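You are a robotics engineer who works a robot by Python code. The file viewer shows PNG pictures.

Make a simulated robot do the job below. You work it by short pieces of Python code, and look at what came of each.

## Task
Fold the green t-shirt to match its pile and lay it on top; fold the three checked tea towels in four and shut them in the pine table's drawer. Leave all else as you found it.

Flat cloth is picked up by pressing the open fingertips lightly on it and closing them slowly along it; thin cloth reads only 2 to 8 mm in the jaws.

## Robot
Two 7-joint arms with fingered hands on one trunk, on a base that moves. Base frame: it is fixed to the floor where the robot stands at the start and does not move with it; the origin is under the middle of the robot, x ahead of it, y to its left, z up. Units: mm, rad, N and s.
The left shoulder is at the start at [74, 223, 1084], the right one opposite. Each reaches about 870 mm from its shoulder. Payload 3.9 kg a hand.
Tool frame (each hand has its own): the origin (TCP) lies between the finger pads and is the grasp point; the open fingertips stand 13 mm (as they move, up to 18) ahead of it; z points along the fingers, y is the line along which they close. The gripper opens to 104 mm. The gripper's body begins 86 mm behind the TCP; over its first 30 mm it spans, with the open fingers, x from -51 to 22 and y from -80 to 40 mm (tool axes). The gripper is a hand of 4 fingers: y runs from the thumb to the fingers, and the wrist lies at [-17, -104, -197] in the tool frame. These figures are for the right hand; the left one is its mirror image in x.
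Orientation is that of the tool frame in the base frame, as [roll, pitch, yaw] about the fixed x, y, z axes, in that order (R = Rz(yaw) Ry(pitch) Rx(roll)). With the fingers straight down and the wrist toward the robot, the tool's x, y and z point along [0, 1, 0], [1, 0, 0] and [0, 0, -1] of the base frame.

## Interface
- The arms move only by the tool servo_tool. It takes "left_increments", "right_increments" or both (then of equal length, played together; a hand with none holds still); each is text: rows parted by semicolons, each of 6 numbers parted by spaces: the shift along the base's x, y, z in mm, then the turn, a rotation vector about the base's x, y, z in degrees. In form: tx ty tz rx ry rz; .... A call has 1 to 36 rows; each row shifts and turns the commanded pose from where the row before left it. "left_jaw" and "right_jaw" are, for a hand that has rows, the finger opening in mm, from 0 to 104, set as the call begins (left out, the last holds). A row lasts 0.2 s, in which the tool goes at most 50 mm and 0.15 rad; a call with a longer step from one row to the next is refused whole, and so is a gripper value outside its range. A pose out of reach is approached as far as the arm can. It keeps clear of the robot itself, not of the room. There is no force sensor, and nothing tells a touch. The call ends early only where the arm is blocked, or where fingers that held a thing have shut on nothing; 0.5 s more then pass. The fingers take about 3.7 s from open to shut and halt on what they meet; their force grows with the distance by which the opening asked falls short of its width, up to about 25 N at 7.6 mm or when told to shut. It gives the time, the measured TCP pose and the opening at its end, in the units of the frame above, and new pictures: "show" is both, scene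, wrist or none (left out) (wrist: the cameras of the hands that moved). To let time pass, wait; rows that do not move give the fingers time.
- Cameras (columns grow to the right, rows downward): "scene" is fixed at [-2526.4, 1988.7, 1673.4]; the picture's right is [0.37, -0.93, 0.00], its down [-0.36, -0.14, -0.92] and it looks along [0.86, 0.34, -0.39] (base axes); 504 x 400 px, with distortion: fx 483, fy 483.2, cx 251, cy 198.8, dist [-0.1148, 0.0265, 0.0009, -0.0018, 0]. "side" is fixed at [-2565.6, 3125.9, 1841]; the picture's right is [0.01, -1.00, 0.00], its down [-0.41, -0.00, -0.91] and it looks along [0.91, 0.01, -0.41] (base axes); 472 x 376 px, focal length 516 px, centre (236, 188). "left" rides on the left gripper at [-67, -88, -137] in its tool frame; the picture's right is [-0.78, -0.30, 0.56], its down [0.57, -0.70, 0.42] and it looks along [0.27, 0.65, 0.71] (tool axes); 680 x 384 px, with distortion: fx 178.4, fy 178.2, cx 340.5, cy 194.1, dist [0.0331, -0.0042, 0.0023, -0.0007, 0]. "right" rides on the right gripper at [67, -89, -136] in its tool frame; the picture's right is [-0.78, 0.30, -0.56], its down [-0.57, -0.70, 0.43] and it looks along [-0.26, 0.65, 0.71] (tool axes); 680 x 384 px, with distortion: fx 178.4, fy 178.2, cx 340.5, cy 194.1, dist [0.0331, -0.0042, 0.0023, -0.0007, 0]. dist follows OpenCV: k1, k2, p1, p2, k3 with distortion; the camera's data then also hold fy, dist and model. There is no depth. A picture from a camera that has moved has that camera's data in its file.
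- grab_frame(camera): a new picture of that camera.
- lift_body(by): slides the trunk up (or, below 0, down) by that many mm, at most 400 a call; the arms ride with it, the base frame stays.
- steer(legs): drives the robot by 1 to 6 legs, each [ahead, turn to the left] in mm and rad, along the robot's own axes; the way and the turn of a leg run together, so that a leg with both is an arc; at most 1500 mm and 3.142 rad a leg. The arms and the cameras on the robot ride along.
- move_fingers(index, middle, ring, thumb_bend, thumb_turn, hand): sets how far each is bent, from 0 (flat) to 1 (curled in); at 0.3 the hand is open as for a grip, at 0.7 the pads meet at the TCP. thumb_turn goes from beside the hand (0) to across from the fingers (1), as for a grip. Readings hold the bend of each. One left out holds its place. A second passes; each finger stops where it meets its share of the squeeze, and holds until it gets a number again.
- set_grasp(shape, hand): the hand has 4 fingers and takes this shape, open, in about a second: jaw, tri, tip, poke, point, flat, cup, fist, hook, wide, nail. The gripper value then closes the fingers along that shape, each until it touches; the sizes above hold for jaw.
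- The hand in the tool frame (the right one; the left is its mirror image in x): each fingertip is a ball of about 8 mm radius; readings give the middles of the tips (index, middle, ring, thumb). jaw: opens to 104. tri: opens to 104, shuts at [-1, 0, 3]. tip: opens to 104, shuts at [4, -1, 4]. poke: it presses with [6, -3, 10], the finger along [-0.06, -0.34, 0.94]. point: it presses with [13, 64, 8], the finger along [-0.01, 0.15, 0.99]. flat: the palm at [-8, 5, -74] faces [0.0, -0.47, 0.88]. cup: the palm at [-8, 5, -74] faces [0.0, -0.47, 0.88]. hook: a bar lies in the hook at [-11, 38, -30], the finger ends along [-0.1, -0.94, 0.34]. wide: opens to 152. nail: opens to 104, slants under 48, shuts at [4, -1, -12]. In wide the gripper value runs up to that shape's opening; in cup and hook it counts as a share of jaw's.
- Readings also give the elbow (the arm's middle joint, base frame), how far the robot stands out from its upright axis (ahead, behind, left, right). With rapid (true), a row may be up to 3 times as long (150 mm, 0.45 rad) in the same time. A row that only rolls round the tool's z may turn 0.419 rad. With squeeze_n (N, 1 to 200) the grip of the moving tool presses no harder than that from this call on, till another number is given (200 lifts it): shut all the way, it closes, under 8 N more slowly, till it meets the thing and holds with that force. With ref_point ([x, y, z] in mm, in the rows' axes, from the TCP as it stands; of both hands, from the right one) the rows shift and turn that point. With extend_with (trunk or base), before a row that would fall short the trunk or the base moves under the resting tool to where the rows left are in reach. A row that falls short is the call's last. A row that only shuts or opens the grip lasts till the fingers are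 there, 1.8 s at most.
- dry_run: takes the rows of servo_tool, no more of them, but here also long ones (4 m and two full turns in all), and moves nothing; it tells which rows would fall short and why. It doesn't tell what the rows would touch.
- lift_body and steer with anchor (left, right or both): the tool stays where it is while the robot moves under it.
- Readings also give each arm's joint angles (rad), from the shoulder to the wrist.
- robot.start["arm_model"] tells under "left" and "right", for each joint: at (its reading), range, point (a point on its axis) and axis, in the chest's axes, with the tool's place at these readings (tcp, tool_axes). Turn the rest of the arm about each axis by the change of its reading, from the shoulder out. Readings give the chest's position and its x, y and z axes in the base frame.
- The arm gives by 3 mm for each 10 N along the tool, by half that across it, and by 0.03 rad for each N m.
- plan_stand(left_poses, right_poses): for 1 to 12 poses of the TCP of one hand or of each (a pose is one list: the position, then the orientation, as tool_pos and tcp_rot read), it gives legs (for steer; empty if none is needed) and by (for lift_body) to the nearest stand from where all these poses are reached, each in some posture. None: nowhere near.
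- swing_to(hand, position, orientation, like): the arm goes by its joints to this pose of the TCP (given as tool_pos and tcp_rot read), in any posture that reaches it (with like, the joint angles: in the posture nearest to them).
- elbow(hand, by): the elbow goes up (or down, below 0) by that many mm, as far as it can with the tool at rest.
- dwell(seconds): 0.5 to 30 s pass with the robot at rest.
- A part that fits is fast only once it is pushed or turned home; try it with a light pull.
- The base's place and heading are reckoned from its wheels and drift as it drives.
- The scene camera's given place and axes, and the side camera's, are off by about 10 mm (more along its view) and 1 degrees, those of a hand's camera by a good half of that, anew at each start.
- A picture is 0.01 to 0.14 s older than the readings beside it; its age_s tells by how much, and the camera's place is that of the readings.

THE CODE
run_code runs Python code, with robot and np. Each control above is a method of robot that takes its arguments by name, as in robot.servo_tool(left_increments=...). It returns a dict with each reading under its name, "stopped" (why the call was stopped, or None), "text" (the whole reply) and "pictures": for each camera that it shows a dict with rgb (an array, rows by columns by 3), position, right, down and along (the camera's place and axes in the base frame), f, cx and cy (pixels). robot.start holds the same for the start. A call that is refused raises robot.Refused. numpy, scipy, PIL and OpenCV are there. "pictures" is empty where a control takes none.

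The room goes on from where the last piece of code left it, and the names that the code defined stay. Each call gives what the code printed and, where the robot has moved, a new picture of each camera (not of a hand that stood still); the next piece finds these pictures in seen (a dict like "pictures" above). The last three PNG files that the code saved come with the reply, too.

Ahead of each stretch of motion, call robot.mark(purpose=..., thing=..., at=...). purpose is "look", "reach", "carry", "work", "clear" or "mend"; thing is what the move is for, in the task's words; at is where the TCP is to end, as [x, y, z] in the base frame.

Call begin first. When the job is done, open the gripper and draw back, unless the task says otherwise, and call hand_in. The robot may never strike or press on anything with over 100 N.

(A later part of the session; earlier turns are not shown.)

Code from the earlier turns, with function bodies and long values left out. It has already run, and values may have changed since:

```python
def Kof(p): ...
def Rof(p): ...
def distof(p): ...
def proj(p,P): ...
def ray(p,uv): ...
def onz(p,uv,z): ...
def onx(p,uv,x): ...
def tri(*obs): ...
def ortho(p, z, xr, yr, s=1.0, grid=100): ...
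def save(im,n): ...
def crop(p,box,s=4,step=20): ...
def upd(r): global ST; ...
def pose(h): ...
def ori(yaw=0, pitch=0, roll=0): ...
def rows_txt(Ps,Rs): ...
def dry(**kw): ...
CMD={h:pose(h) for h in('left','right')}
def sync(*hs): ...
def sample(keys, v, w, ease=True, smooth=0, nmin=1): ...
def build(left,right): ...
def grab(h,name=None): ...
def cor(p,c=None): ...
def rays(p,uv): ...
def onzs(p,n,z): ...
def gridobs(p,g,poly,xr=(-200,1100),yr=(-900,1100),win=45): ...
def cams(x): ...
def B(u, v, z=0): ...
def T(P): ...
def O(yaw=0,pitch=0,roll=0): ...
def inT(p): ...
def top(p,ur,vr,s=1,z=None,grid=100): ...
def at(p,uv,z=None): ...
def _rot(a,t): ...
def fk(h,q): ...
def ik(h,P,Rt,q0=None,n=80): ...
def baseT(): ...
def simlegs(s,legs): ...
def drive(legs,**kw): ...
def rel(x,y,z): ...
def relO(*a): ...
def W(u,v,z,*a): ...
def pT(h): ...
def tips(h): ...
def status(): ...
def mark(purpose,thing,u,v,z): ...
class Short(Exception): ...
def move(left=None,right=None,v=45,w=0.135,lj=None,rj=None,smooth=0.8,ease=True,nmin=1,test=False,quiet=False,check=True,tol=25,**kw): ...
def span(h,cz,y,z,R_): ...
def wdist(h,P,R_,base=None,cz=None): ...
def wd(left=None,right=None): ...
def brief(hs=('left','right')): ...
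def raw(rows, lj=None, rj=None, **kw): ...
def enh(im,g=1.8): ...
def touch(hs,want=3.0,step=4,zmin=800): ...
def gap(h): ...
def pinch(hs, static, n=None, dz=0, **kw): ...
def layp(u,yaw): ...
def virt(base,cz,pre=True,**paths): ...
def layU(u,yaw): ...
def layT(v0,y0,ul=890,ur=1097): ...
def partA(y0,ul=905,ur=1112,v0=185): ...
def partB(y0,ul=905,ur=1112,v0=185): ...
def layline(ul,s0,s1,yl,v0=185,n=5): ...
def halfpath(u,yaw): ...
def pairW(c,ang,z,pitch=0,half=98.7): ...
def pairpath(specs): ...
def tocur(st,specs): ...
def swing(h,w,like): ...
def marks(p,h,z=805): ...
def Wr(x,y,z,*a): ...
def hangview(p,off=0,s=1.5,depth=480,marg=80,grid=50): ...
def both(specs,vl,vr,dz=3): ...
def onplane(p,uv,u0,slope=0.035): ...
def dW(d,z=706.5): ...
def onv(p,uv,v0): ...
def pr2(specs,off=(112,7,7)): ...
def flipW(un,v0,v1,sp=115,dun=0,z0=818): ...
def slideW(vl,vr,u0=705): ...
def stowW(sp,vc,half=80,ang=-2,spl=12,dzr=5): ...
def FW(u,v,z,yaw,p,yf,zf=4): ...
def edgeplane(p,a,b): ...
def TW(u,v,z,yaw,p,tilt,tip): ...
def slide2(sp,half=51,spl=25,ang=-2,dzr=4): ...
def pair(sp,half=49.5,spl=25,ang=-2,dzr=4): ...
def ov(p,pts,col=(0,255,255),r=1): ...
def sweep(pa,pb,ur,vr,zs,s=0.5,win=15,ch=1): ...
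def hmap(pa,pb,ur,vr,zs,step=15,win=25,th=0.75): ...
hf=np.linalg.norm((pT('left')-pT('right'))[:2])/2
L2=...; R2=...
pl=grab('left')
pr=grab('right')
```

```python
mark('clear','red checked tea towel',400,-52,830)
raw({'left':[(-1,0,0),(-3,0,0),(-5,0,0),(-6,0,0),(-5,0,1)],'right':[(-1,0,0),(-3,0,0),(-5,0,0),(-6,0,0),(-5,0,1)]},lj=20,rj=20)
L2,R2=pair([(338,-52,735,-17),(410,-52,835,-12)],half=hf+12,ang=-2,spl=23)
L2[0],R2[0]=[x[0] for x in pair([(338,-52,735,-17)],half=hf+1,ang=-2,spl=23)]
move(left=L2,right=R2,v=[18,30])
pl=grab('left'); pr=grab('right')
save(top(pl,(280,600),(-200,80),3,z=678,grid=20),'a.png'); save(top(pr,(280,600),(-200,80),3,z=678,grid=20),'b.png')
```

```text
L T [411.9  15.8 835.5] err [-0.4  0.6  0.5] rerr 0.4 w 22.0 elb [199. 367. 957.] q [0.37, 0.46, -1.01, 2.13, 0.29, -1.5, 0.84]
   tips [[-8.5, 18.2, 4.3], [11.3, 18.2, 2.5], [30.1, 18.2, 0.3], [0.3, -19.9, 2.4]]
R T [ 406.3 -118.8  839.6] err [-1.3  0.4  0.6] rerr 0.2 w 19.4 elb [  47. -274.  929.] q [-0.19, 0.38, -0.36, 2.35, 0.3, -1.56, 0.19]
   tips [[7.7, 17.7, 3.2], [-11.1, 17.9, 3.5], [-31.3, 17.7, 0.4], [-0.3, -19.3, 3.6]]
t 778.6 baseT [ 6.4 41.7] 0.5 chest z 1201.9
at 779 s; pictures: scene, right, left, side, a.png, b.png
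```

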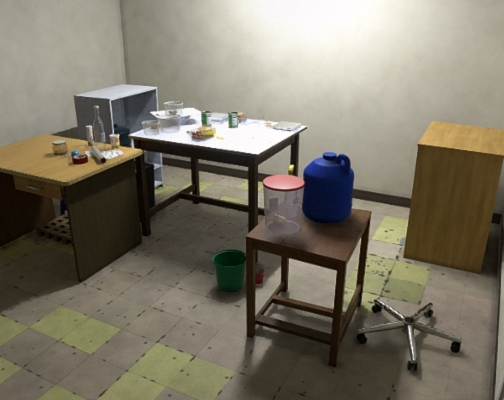

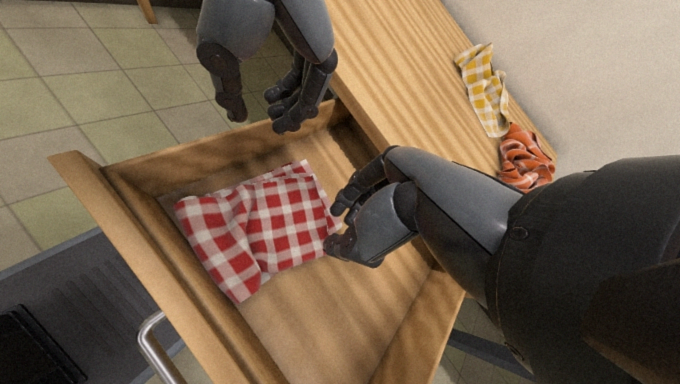

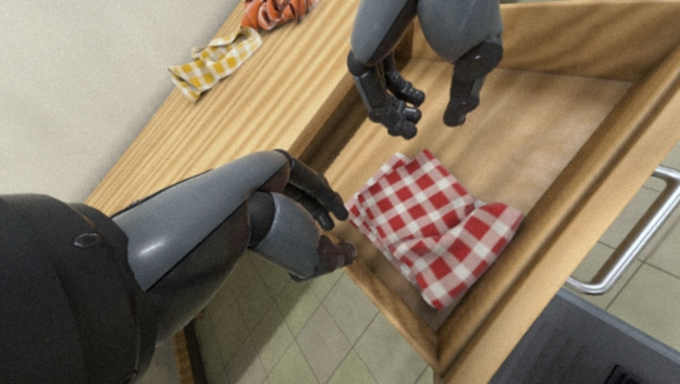

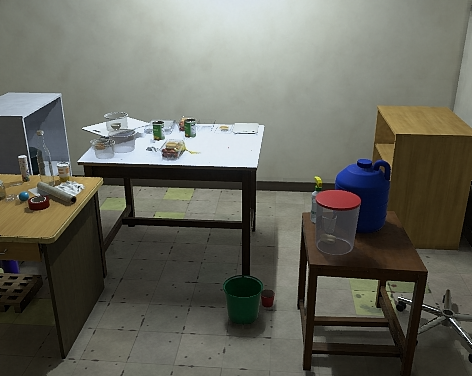

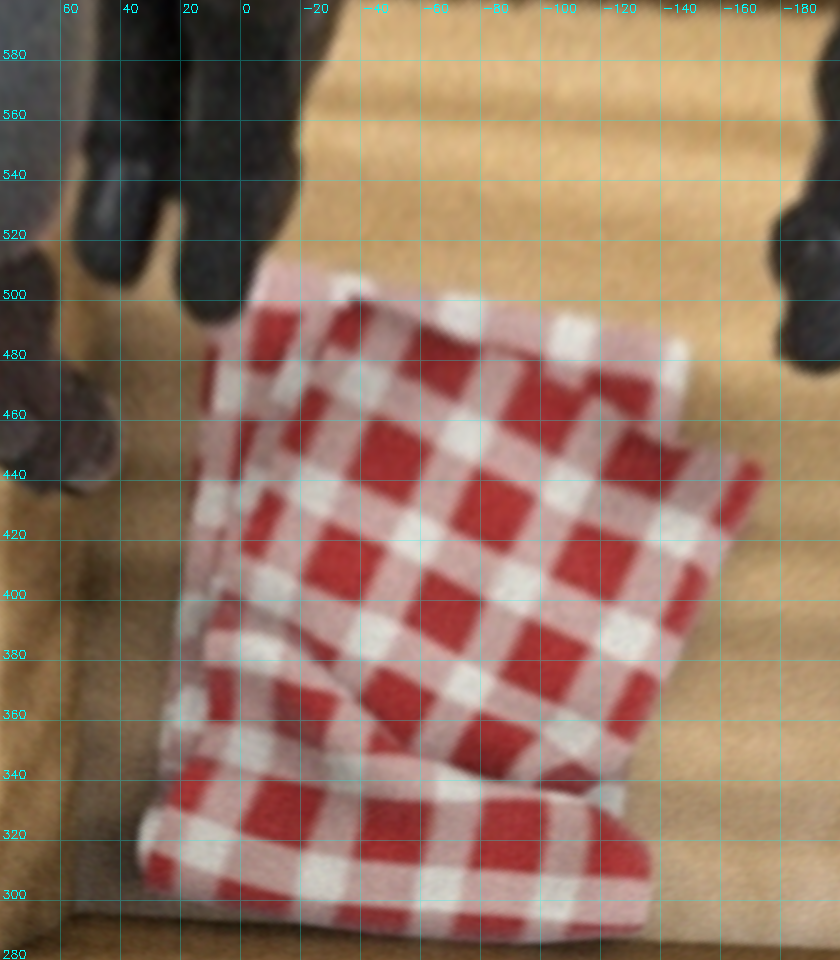

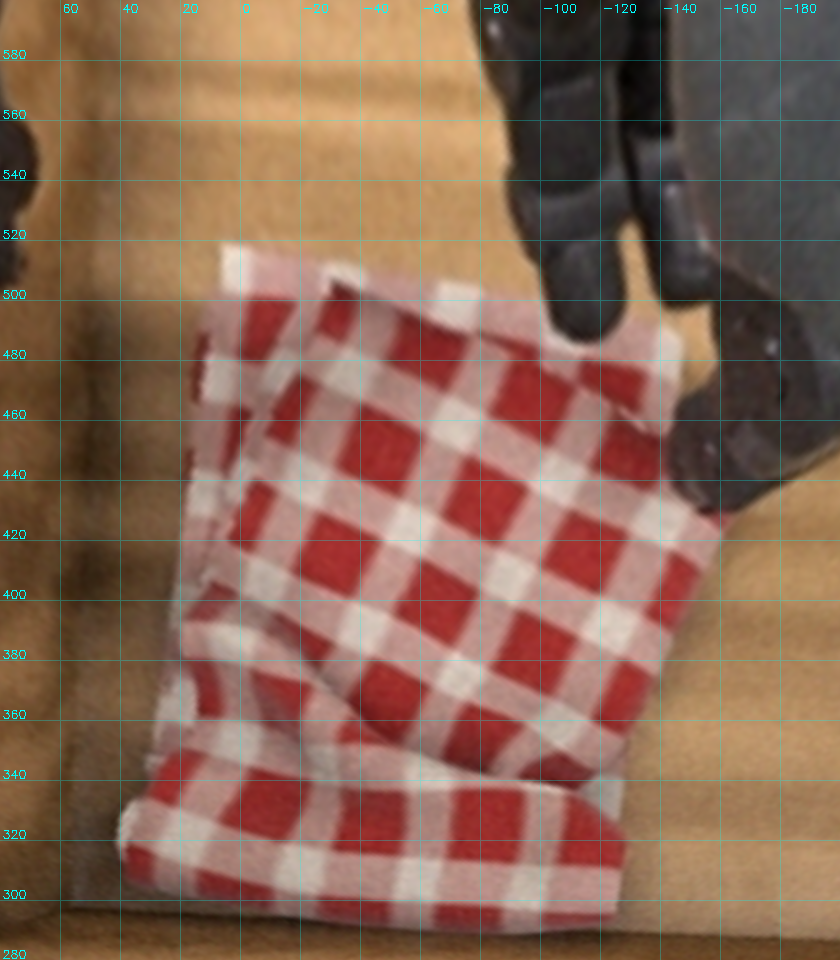

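```python
mark('mend','red checked tea towel',444,-161,680)
Lw=(B(425,62,905),CMD['left'][1])
move(left=[Lw,Lw,Lw],right=[FW(424,-146,780,-22,-7,-20),FW(427,-151,720,-30,-6,-20),FW(427,-151,700,-30,-6,-20)],rj=24,v=[35,30,15])
pl=grab('left'); pr=grab('right')
save(crop(marks(pr,'right',z=672),(220,120,440,330),5),'a.png'); save(top(pl,(280,600),(-240,80),3,z=678,grid=20),'b.png')
print(np.round(tips('right')))
```

```text
L T [424.9  62.8 905.4] err [-0.1  0.8  0.4] rerr 0.4 w 22.0 elb [209. 389. 971.] q [0.4, 0.53, -0.82, 2.3, 0.46, -1.65, 0.77]
   tips [[-8.5, 18.2, 4.3], [11.3, 18.2, 2.5], [30.1, 18.2, 0.3], [0.3, -19.9, 2.4]]
R T [ 443.6 -160.3  701.7] err [-1.   0.9 -0.2] rerr 0.2 w 22.9 elb [  30. -229.  919.] q [-0.24, 0.23, -0.47, 1.86, -0.36, -1.25, 1.05]
   tips [[8.8, 19.9, 4.7], [-10.8, 20.3, 4.2], [-30.3, 19.7, 0.1], [1.3, -21.5, 3.2]]
t 781.1 baseT [ 6.4 41.7] 0.5 chest z 1201.2
[[ 465. -162.  695.]
 [ 455. -179.  695.]
 [ 446. -196.  700.]
 [ 425. -148.  701.]]
at 781 s; pictures: scene, right, left, side, a.png, b.png
```

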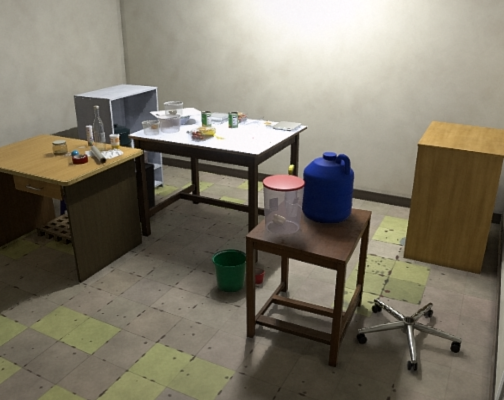

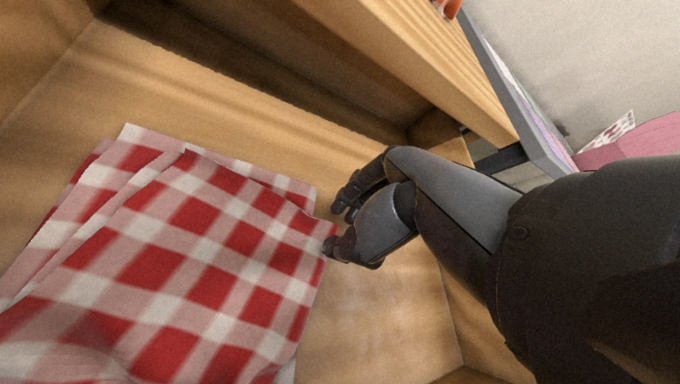

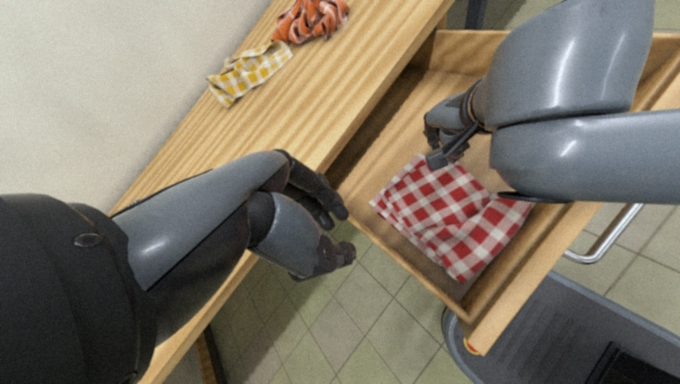

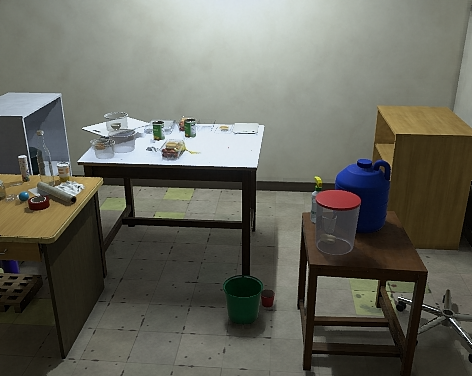

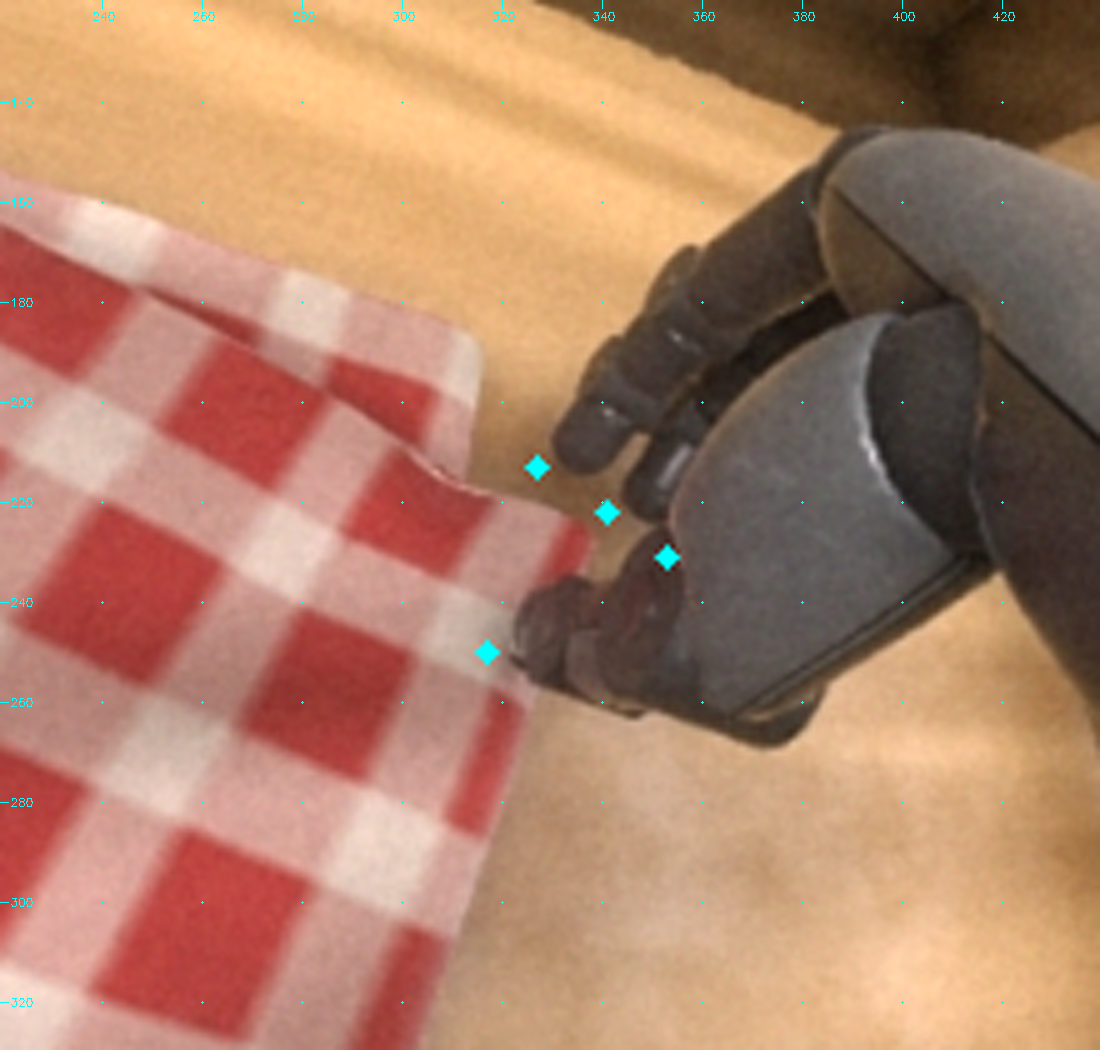

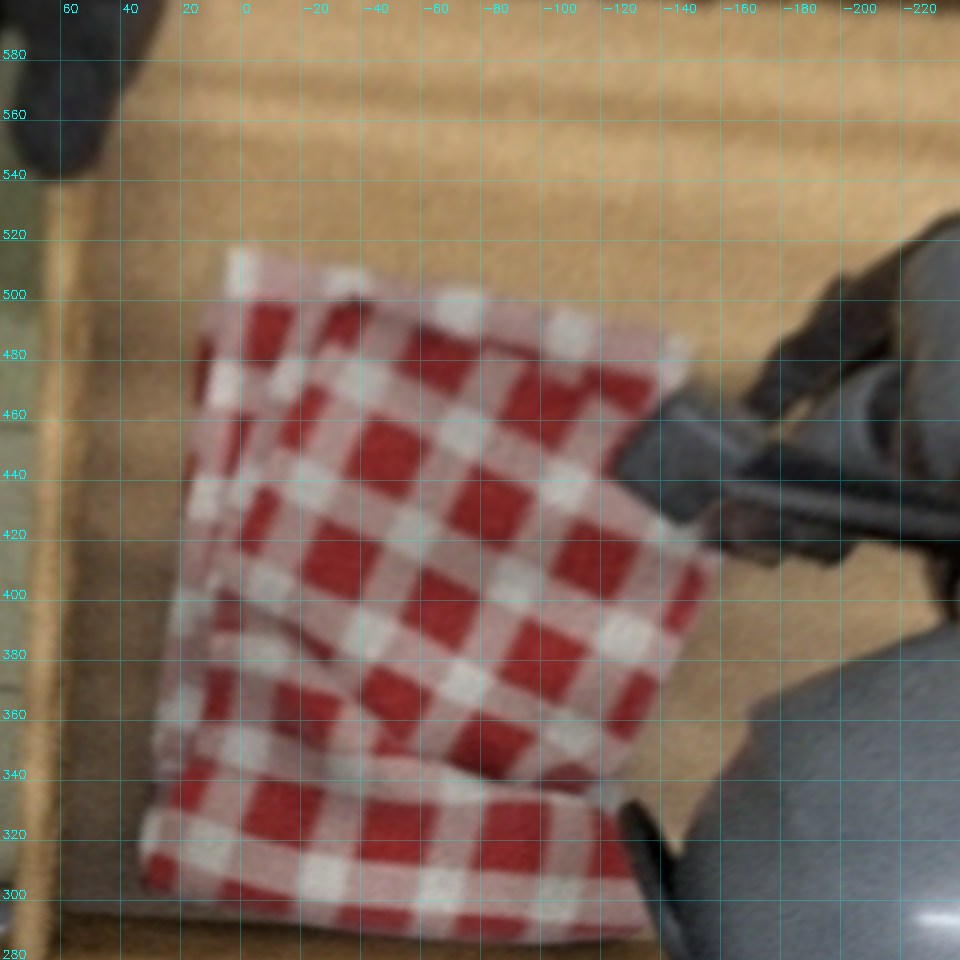

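```python
move(right=[FW(431,-149,686,-30,-6,-20)],v=10,quiet=True)
touch(['right'],want=4,zmin=660)
pinch(['right'],static='thumb')
pr=grab('right'); save(crop(pr,(220,120,440,330),5),'a.png')
```

```text
R cmd z 678.1 err [ 0.4 -0.4  4. ] rot [-0.1 -0.6  0.2] w 24.1 tips [[7.4, 18.2, 4.4], [-10.8, 20.3, 4.2], [-30.3, 19.7, 0.1], [1.3, -21.5, 3.2]] [0.62, 0.61, 0.61, 0.61, 1.0]
R cmd z 678.1 err [ 0.6 -0.   3.9] rot [-0.1 -0.6  0.2] w 0.0 tips [[7.2, 5.5, 4.6], [-11.9, 6.8, 5.6], [-29.7, -0.1, 0.6], [0.1, -7.0, 3.6]] [0.68, 0.7, 0.72, 0.7, 1.0]
gap {'right': (12.5, 13.8)}
at 785 s; pictures: scene, right, side, a.png
```

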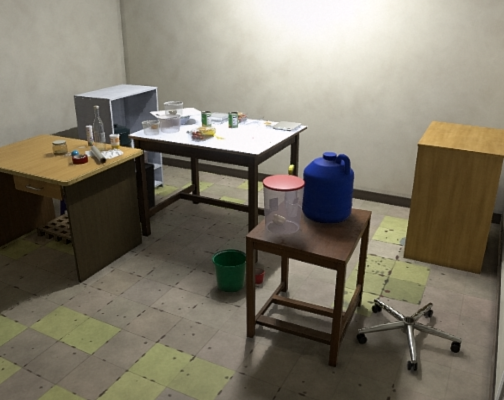

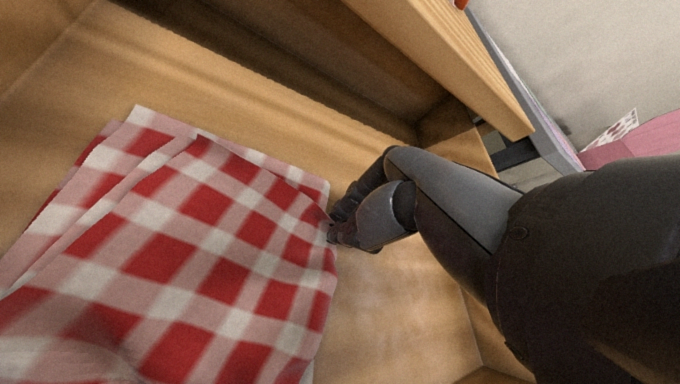

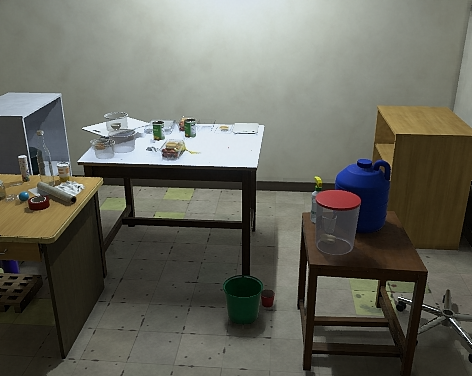

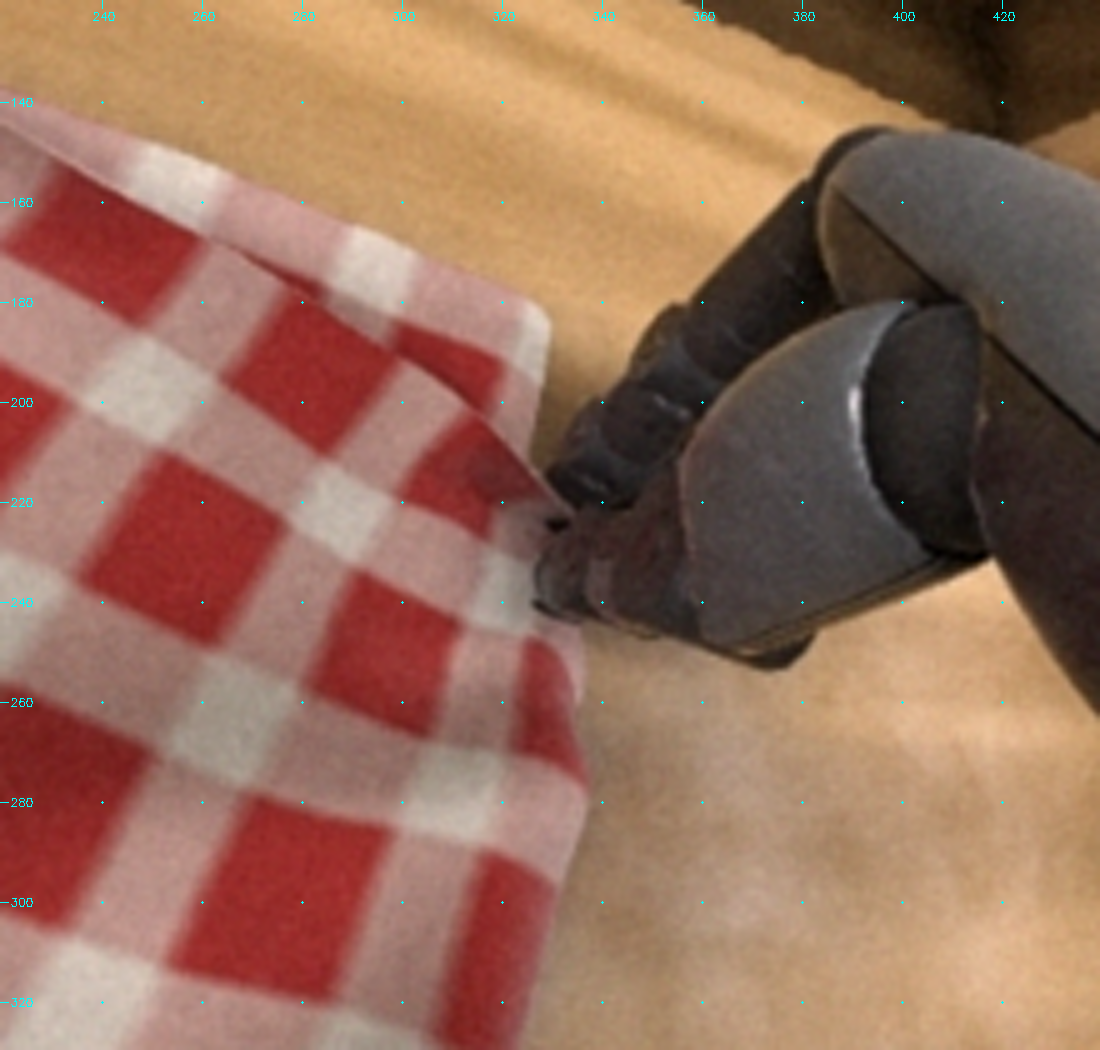

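```python
p=pT('right'); print(p)
move(right=[W(p[0]+8,p[1]+2,702,-29,-6),W(p[0]+35,p[1]+14,712,-22,-6),W(p[0]+50,p[1]+24,706,-16,-6)],v=10)
pl=grab('left'); pr=grab('right')
save(crop(pr,(0,60,440,384),3),'a.png'); save(top(pl,(280,600),(-240,80),3,z=678,grid=20),'b.png')
```

```text
[ 439.6 -153.6  682. ]
L T [424.8  62.6 905.3] err [-0.2  0.6  0.3] rerr 0.4 w 22.0 elb [209. 389. 971.] q [0.4, 0.53, -0.82, 2.3, 0.46, -1.65, 0.77]
   tips [[-8.5, 18.2, 4.3], [11.3, 18.2, 2.5], [30.1, 18.2, 0.3], [0.3, -19.9, 2.4]]
R T [ 488.7 -129.5  706.3] err [-0.8  0.1  0.3] rerr 0.3 w 0.0 elb [  74. -235.  916.] q [-0.1, 0.25, -0.5, 1.78, -0.23, -1.2, 0.87]
   tips [[6.8, 5.1, 3.9], [-11.0, 5.2, 4.5], [-29.7, -0.1, 0.6], [-1.9, -1.1, 1.6]]
t 788.4 baseT [ 6.4 41.7] 0.5 chest z 1201.1
at 788 s; pictures: scene, right, side, a.png, b.png
```

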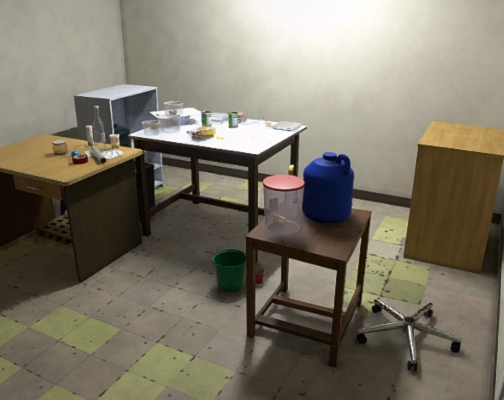

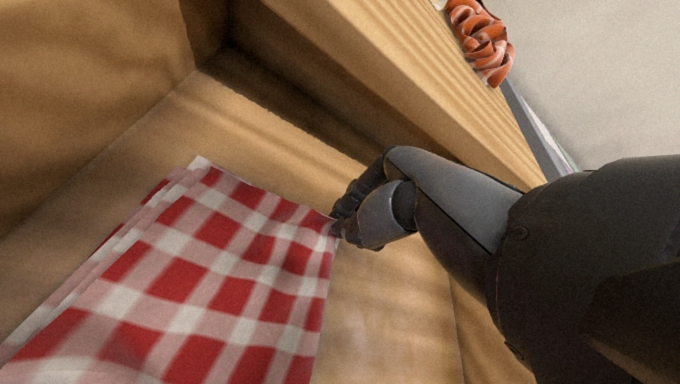

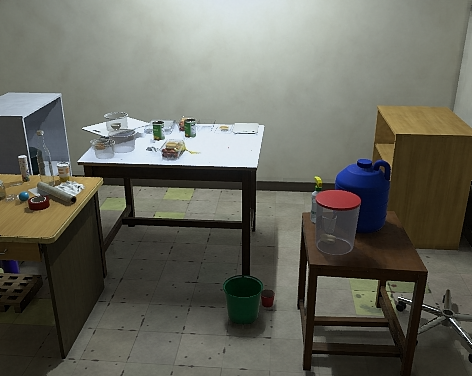

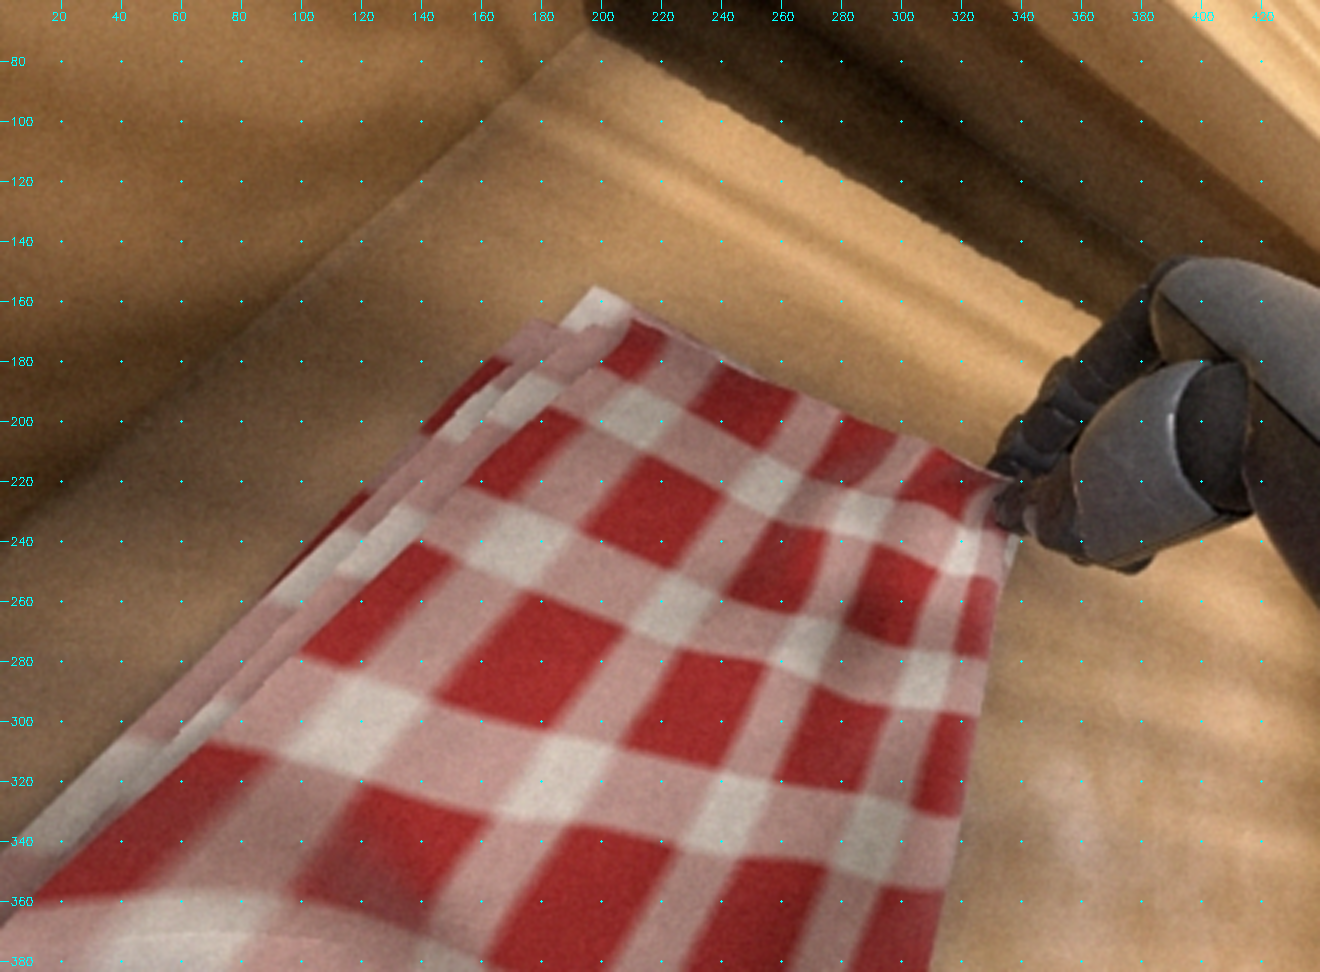

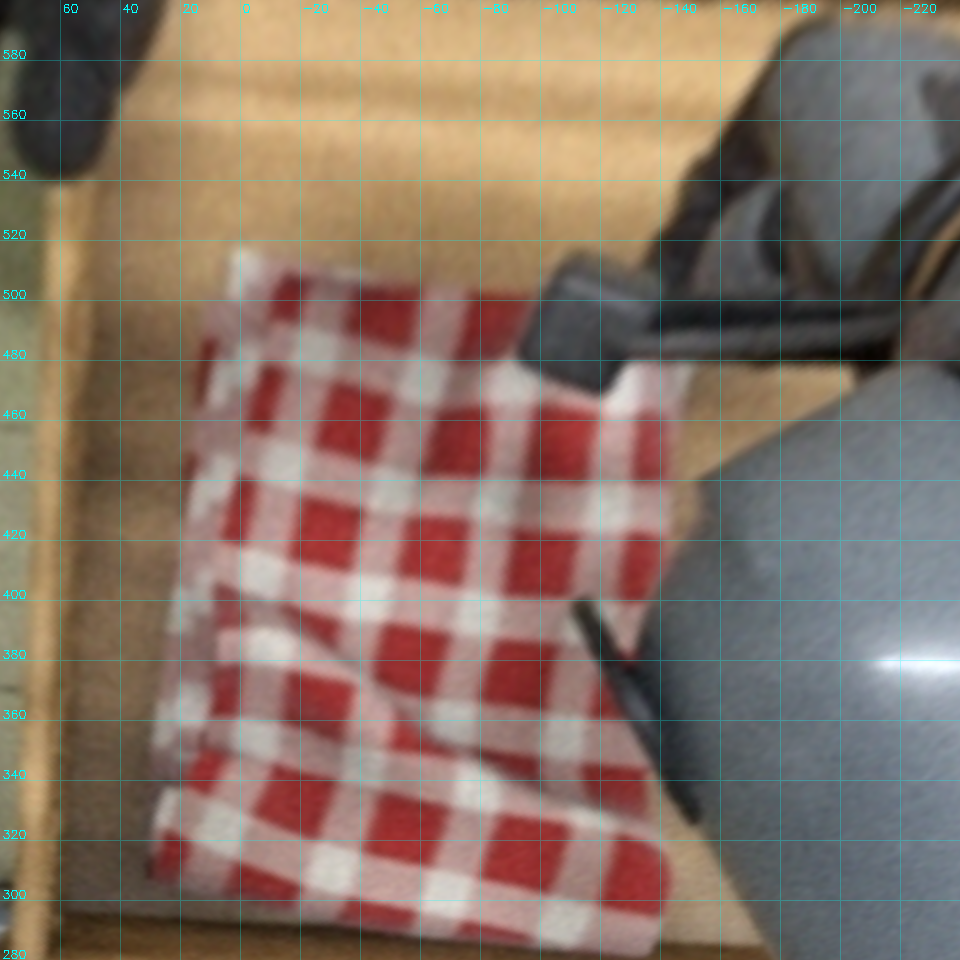

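```python
move(right=[W(490,-131,692,-16,-6)],v=8,quiet=True); brief(['right'])
mark('clear','red checked tea towel',470,-190,860)
raw({'right':[(1,0,0),(2,-1,0),(3,-1,0),(3,-1,0),(2,0,1)]},rj=18)
move(right=[W(503,-135,725,-16,-6),W(470,-190,860,5,-8)],v=[15,35])
pl=grab('left'); pr=grab('right')
save(top(pl,(260,580),(-200,80),3,z=680,grid=20),'a.png'); save(top(pr,(260,580),(-200,80),3,z=680,grid=20),'b.png')
hmap(pl,pr,(280,530),(-155,40),np.arange(660,730,1.5))
```

```text
R cmd z 692.0 err [-0.1 -0.3  0.1] rot [ 0.  -0.3 -0.1] w 0.0 tips [[6.8, 5.1, 3.9], [-11.0, 5.2, 4.5], [-29.7, -0.1, 0.6], [-1.9, -1.1, 1.6]] [0.7, 0.7, 0.72, 0.7, 1.0]
L T [424.9  62.6 905.3] err [-0.1  0.6  0.3] rerr 0.4 w 22.0 elb [209. 389. 971.] q [0.4, 0.53, -0.82, 2.3, 0.46, -1.65, 0.77]
   tips [[-8.5, 18.2, 4.3], [11.3, 18.2, 2.5], [30.1, 18.2, 0.3], [0.3, -19.9, 2.4]]
R T [ 468.7 -190.   860.2] err [-1.3 -0.   0.2] rerr 0.3 w 17.4 elb [  83. -306.  941.] q [-0.08, 0.49, -0.25, 2.26, 0.28, -1.53, 0.39]
   tips [[7.9, 17.2, 4.3], [-10.6, 17.2, 4.0], [-30.7, 16.8, 0.3], [-0.3, -17.9, 3.5]]
t 792.7 baseT [ 6.4 41.7] 0.5 chest z 1201.4
       30   15    0  -15  -30  -45  -60  -75  -90 -105 -120 -135 -150
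 520  691  703    .  687  702  726  726  717  672  700  711  702  696
 505  672  678    .    .  684  684  682  729  729  729  687  729  678
 490  697  711    .    .  684  679  681    .  697  697  688  684  681
 475  670  681    .  687  679  673    .    .    .    .  687  685  678
 460  691    .  685  684  679  675  679  682  682  682  684  679  675
 445    .  682    .    .    .    .  682  681  682  681  684  679  675
 430    .    .  681  679  679  679  676  675  675    .    .    .  667
 415    .    .    .  676  675  679  678  676  675    .  682    .  672
 400    .    .    .  672  672  675    .    .    .    .  681  675  672
 385    .    .    .  678  676  676    .  678  675  681  681  675  672
 370  675  678    .    .    .    .    .  676  675  679  681  673  676
 355    .    .    .    .    .    .    .    .    .  676    .    .  664
 340    .  693  691  685  685  685  684    .  676  678  670  670  670
 325  706  699  685  685  688  687  687  693  691    .    .  679    .
 310    .    .    .  726    .  678  682  687  690  699    .  685  669
 295    .    .    .    .  660  673  684  676  681    .    .    .  721
at 793 s; pictures: scene, right, side, a.png, b.png
```

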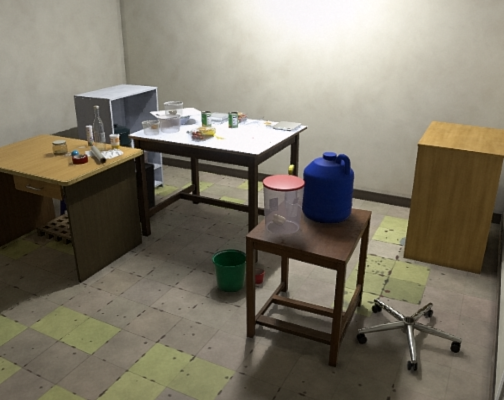

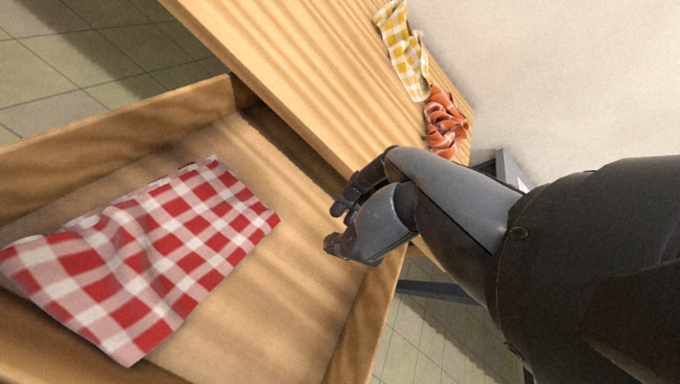

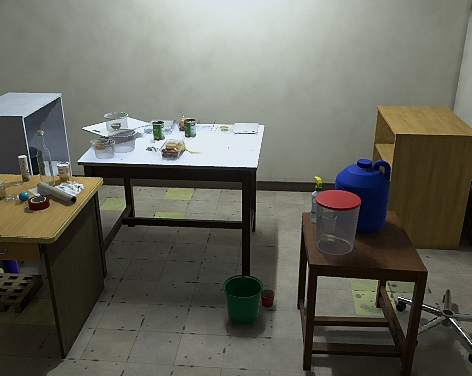

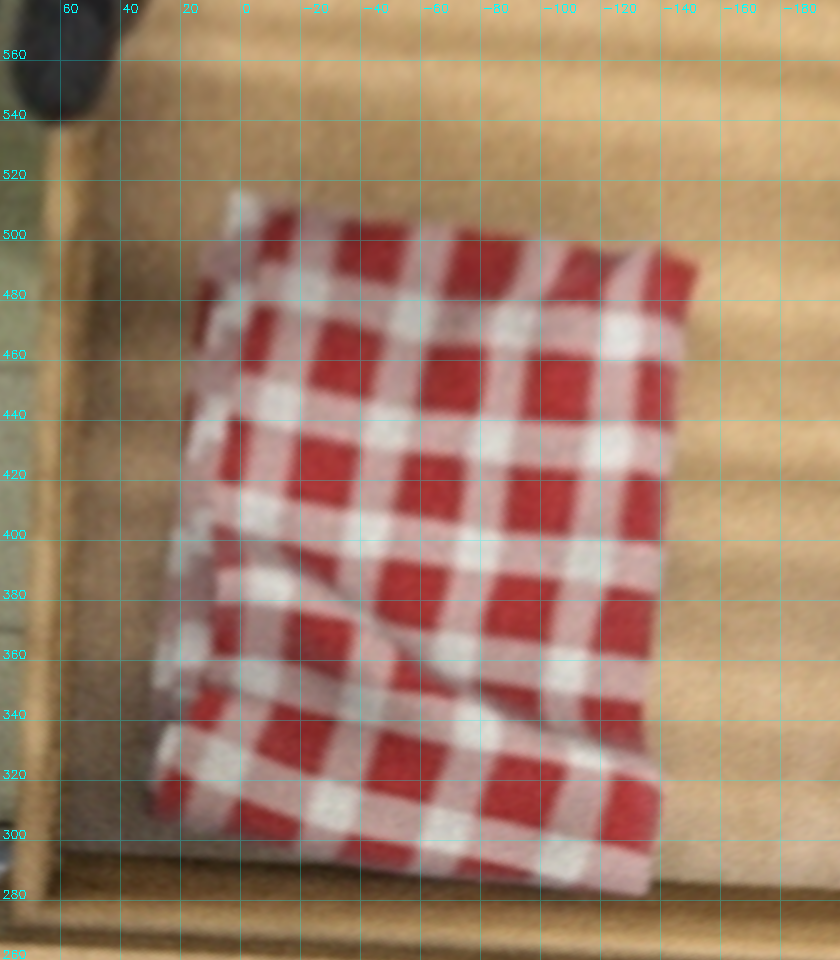

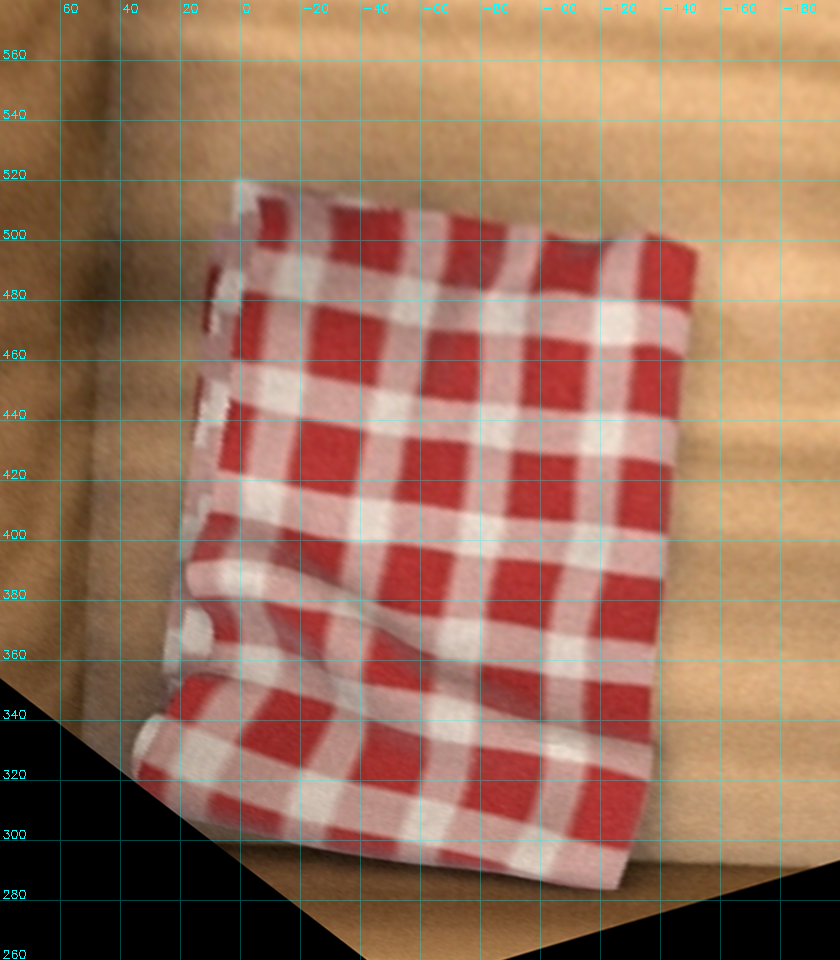

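```python
mark('reach','yellow checked tea towel',860,-220,980)
move(left=[W(560,70,985,-28,0)],right=[W(580,-220,975,0,0)],v=45,rj=30,lj=30,quiet=True)
drive([[250,0]])
status()
pl=grab('left'); pr=grab('right')
save(top(pl,(720,1340),(-520,120),1.6,z=810,grid=50),'a.png'); save(top(pr,(720,1340),(-520,120),1.6,z=810,grid=50),'b.png')
```

```text
steer None baseT [261.7  46.9] 0.7048056122440994 out [630.0, 240.0, 400.0, 430.0]
L T [811.9  71.8 985.4] err [0. 0. 0.] rerr 0.0 w 31.0 elb [ 530.  374. 1016.] q [0.66, 0.51, -0.66, 2.04, 0.57, -1.53, 0.57]
   tips [[-8.9, 21.9, 3.8], [11.3, 23.6, 3.5], [31.3, 23.2, -0.2], [0.4, -24.1, 3.0]]
R T [ 832.  -217.9  974.7] err [0. 0. 0.] rerr 0.0 w 28.4 elb [ 450. -308.  970.] q [0.31, 0.51, -0.12, 2.08, 0.39, -1.64, 0.42]
   tips [[9.0, 23.7, 4.1], [-11.0, 22.8, 4.4], [-30.7, 23.4, -0.6], [-0.2, -22.7, 2.7]]
t 796.6 baseT [261.7  46.9] 0.7 chest z 1201.3
at 797 s; pictures: scene, right, left, side, a.png, b.png
```

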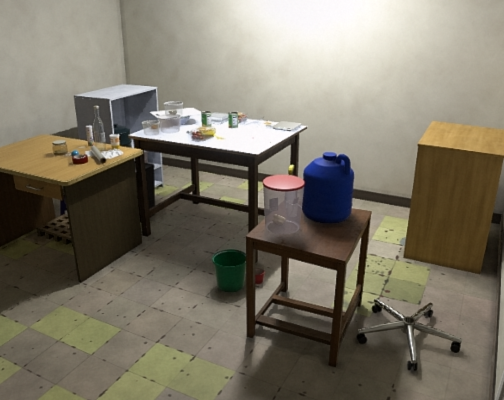

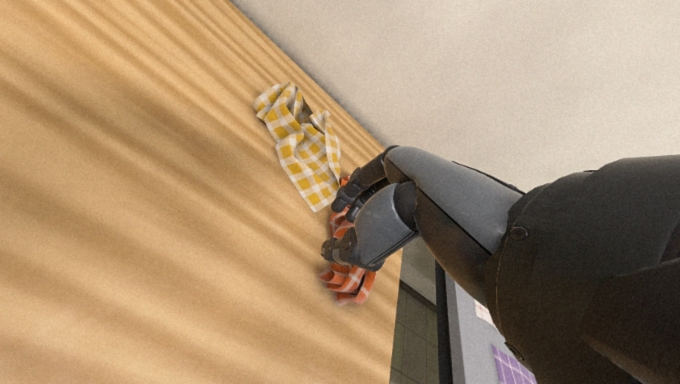

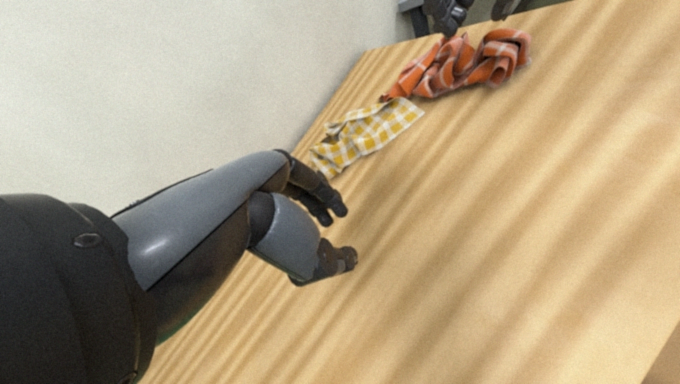

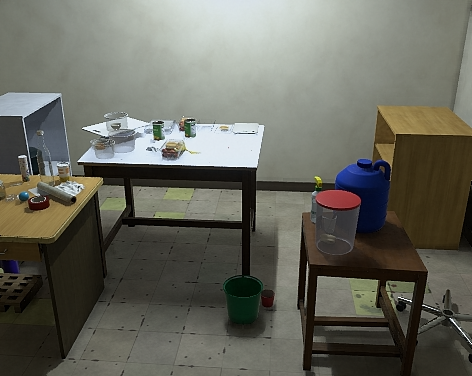

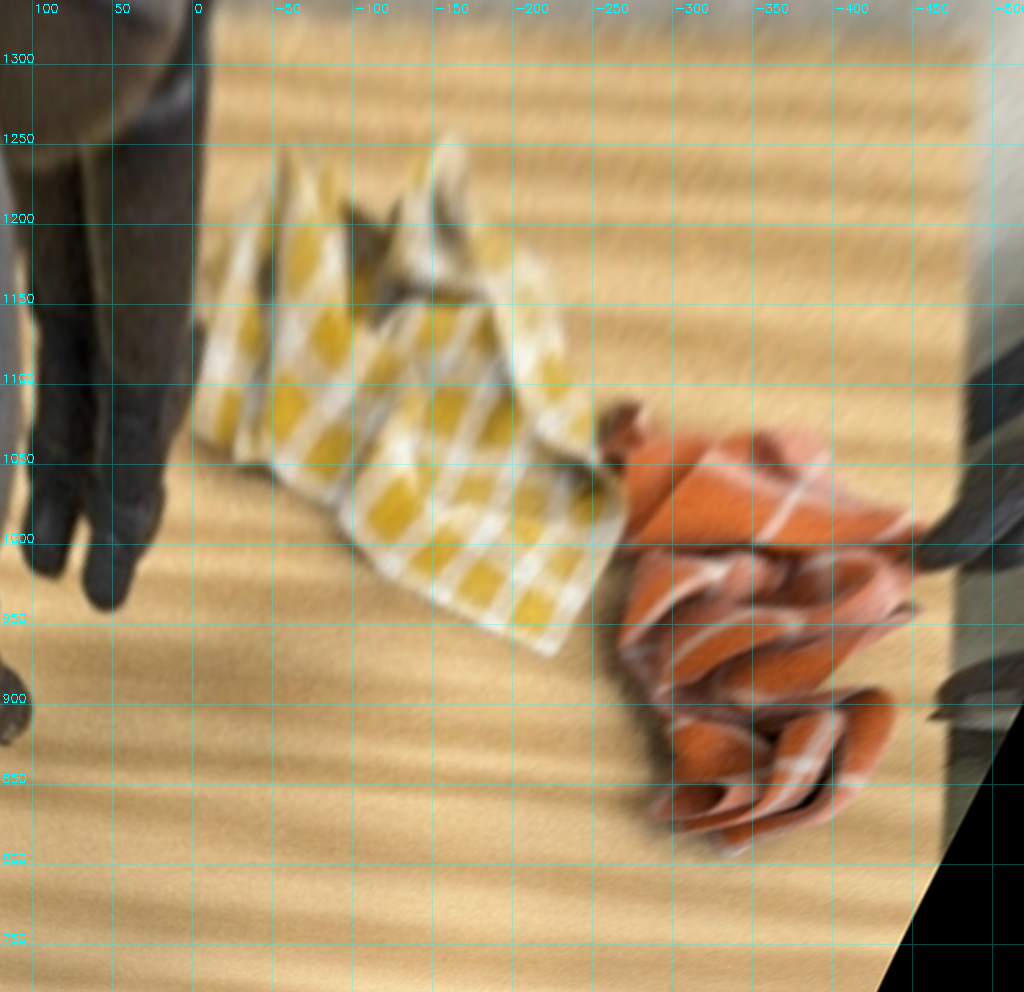

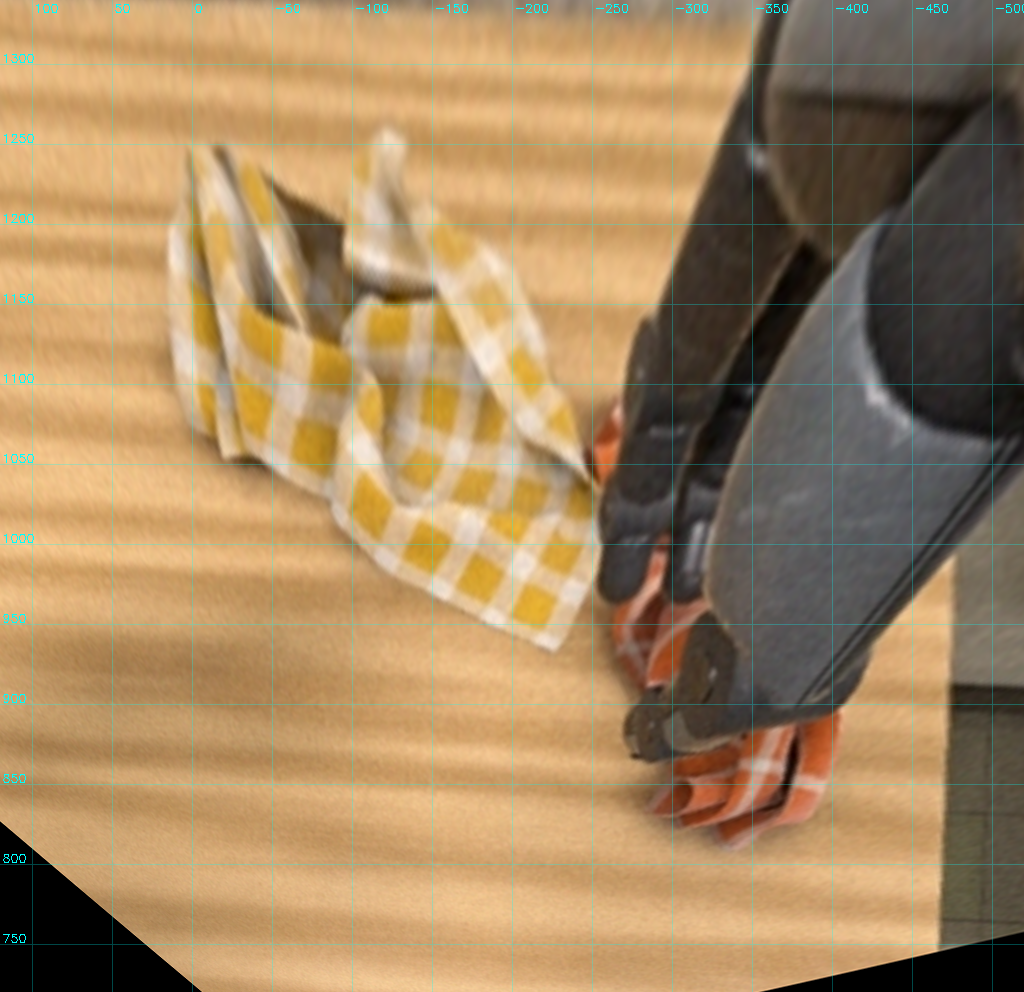

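```python
mark('reach','yellow checked tea towel',938,-224,815)
move(left=[W(930,60,950,-28,5),W(1000,20,915,-25,10)],right=[W(900,-225,915,15,3),FW(957,-215,850,24,4,23)],v=[45,30])
pl=grab('left'); pr=grab('right')
save(top(pl,(900,1300),(-280,80),2.6,z=810,grid=20),'a.png'); save(top(pr,(900,1300),(-280,80),2.6,z=810,grid=20),'b.png')
```

```text
L T [998.5  20.4 915.6] err [-1.5  0.4  0.6] rerr 0.2 w 31.0 elb [ 586.  277. 1053.] q [0.94, 0.23, -0.75, 1.14, 0.48, -0.92, 0.44]
   tips [[-8.9, 21.9, 3.8], [11.3, 23.6, 3.5], [31.3, 23.2, -0.2], [0.4, -24.1, 3.0]]
R T [ 934.7 -223.9  853.1] err [-1.1  0.6  0.7] rerr 0.3 w 28.4 elb [ 487. -301.  987.] q [0.44, 0.52, -0.18, 1.49, 0.7, -1.12, -0.16]
   tips [[9.0, 23.7, 4.1], [-11.0, 22.8, 4.4], [-30.7, 23.4, -0.6], [-0.2, -22.7, 2.7]]
t 798.6 baseT [261.6  46.9] 0.7 chest z 1201.4
at 799 s; pictures: scene, right, left, side, a.png, b.png
```

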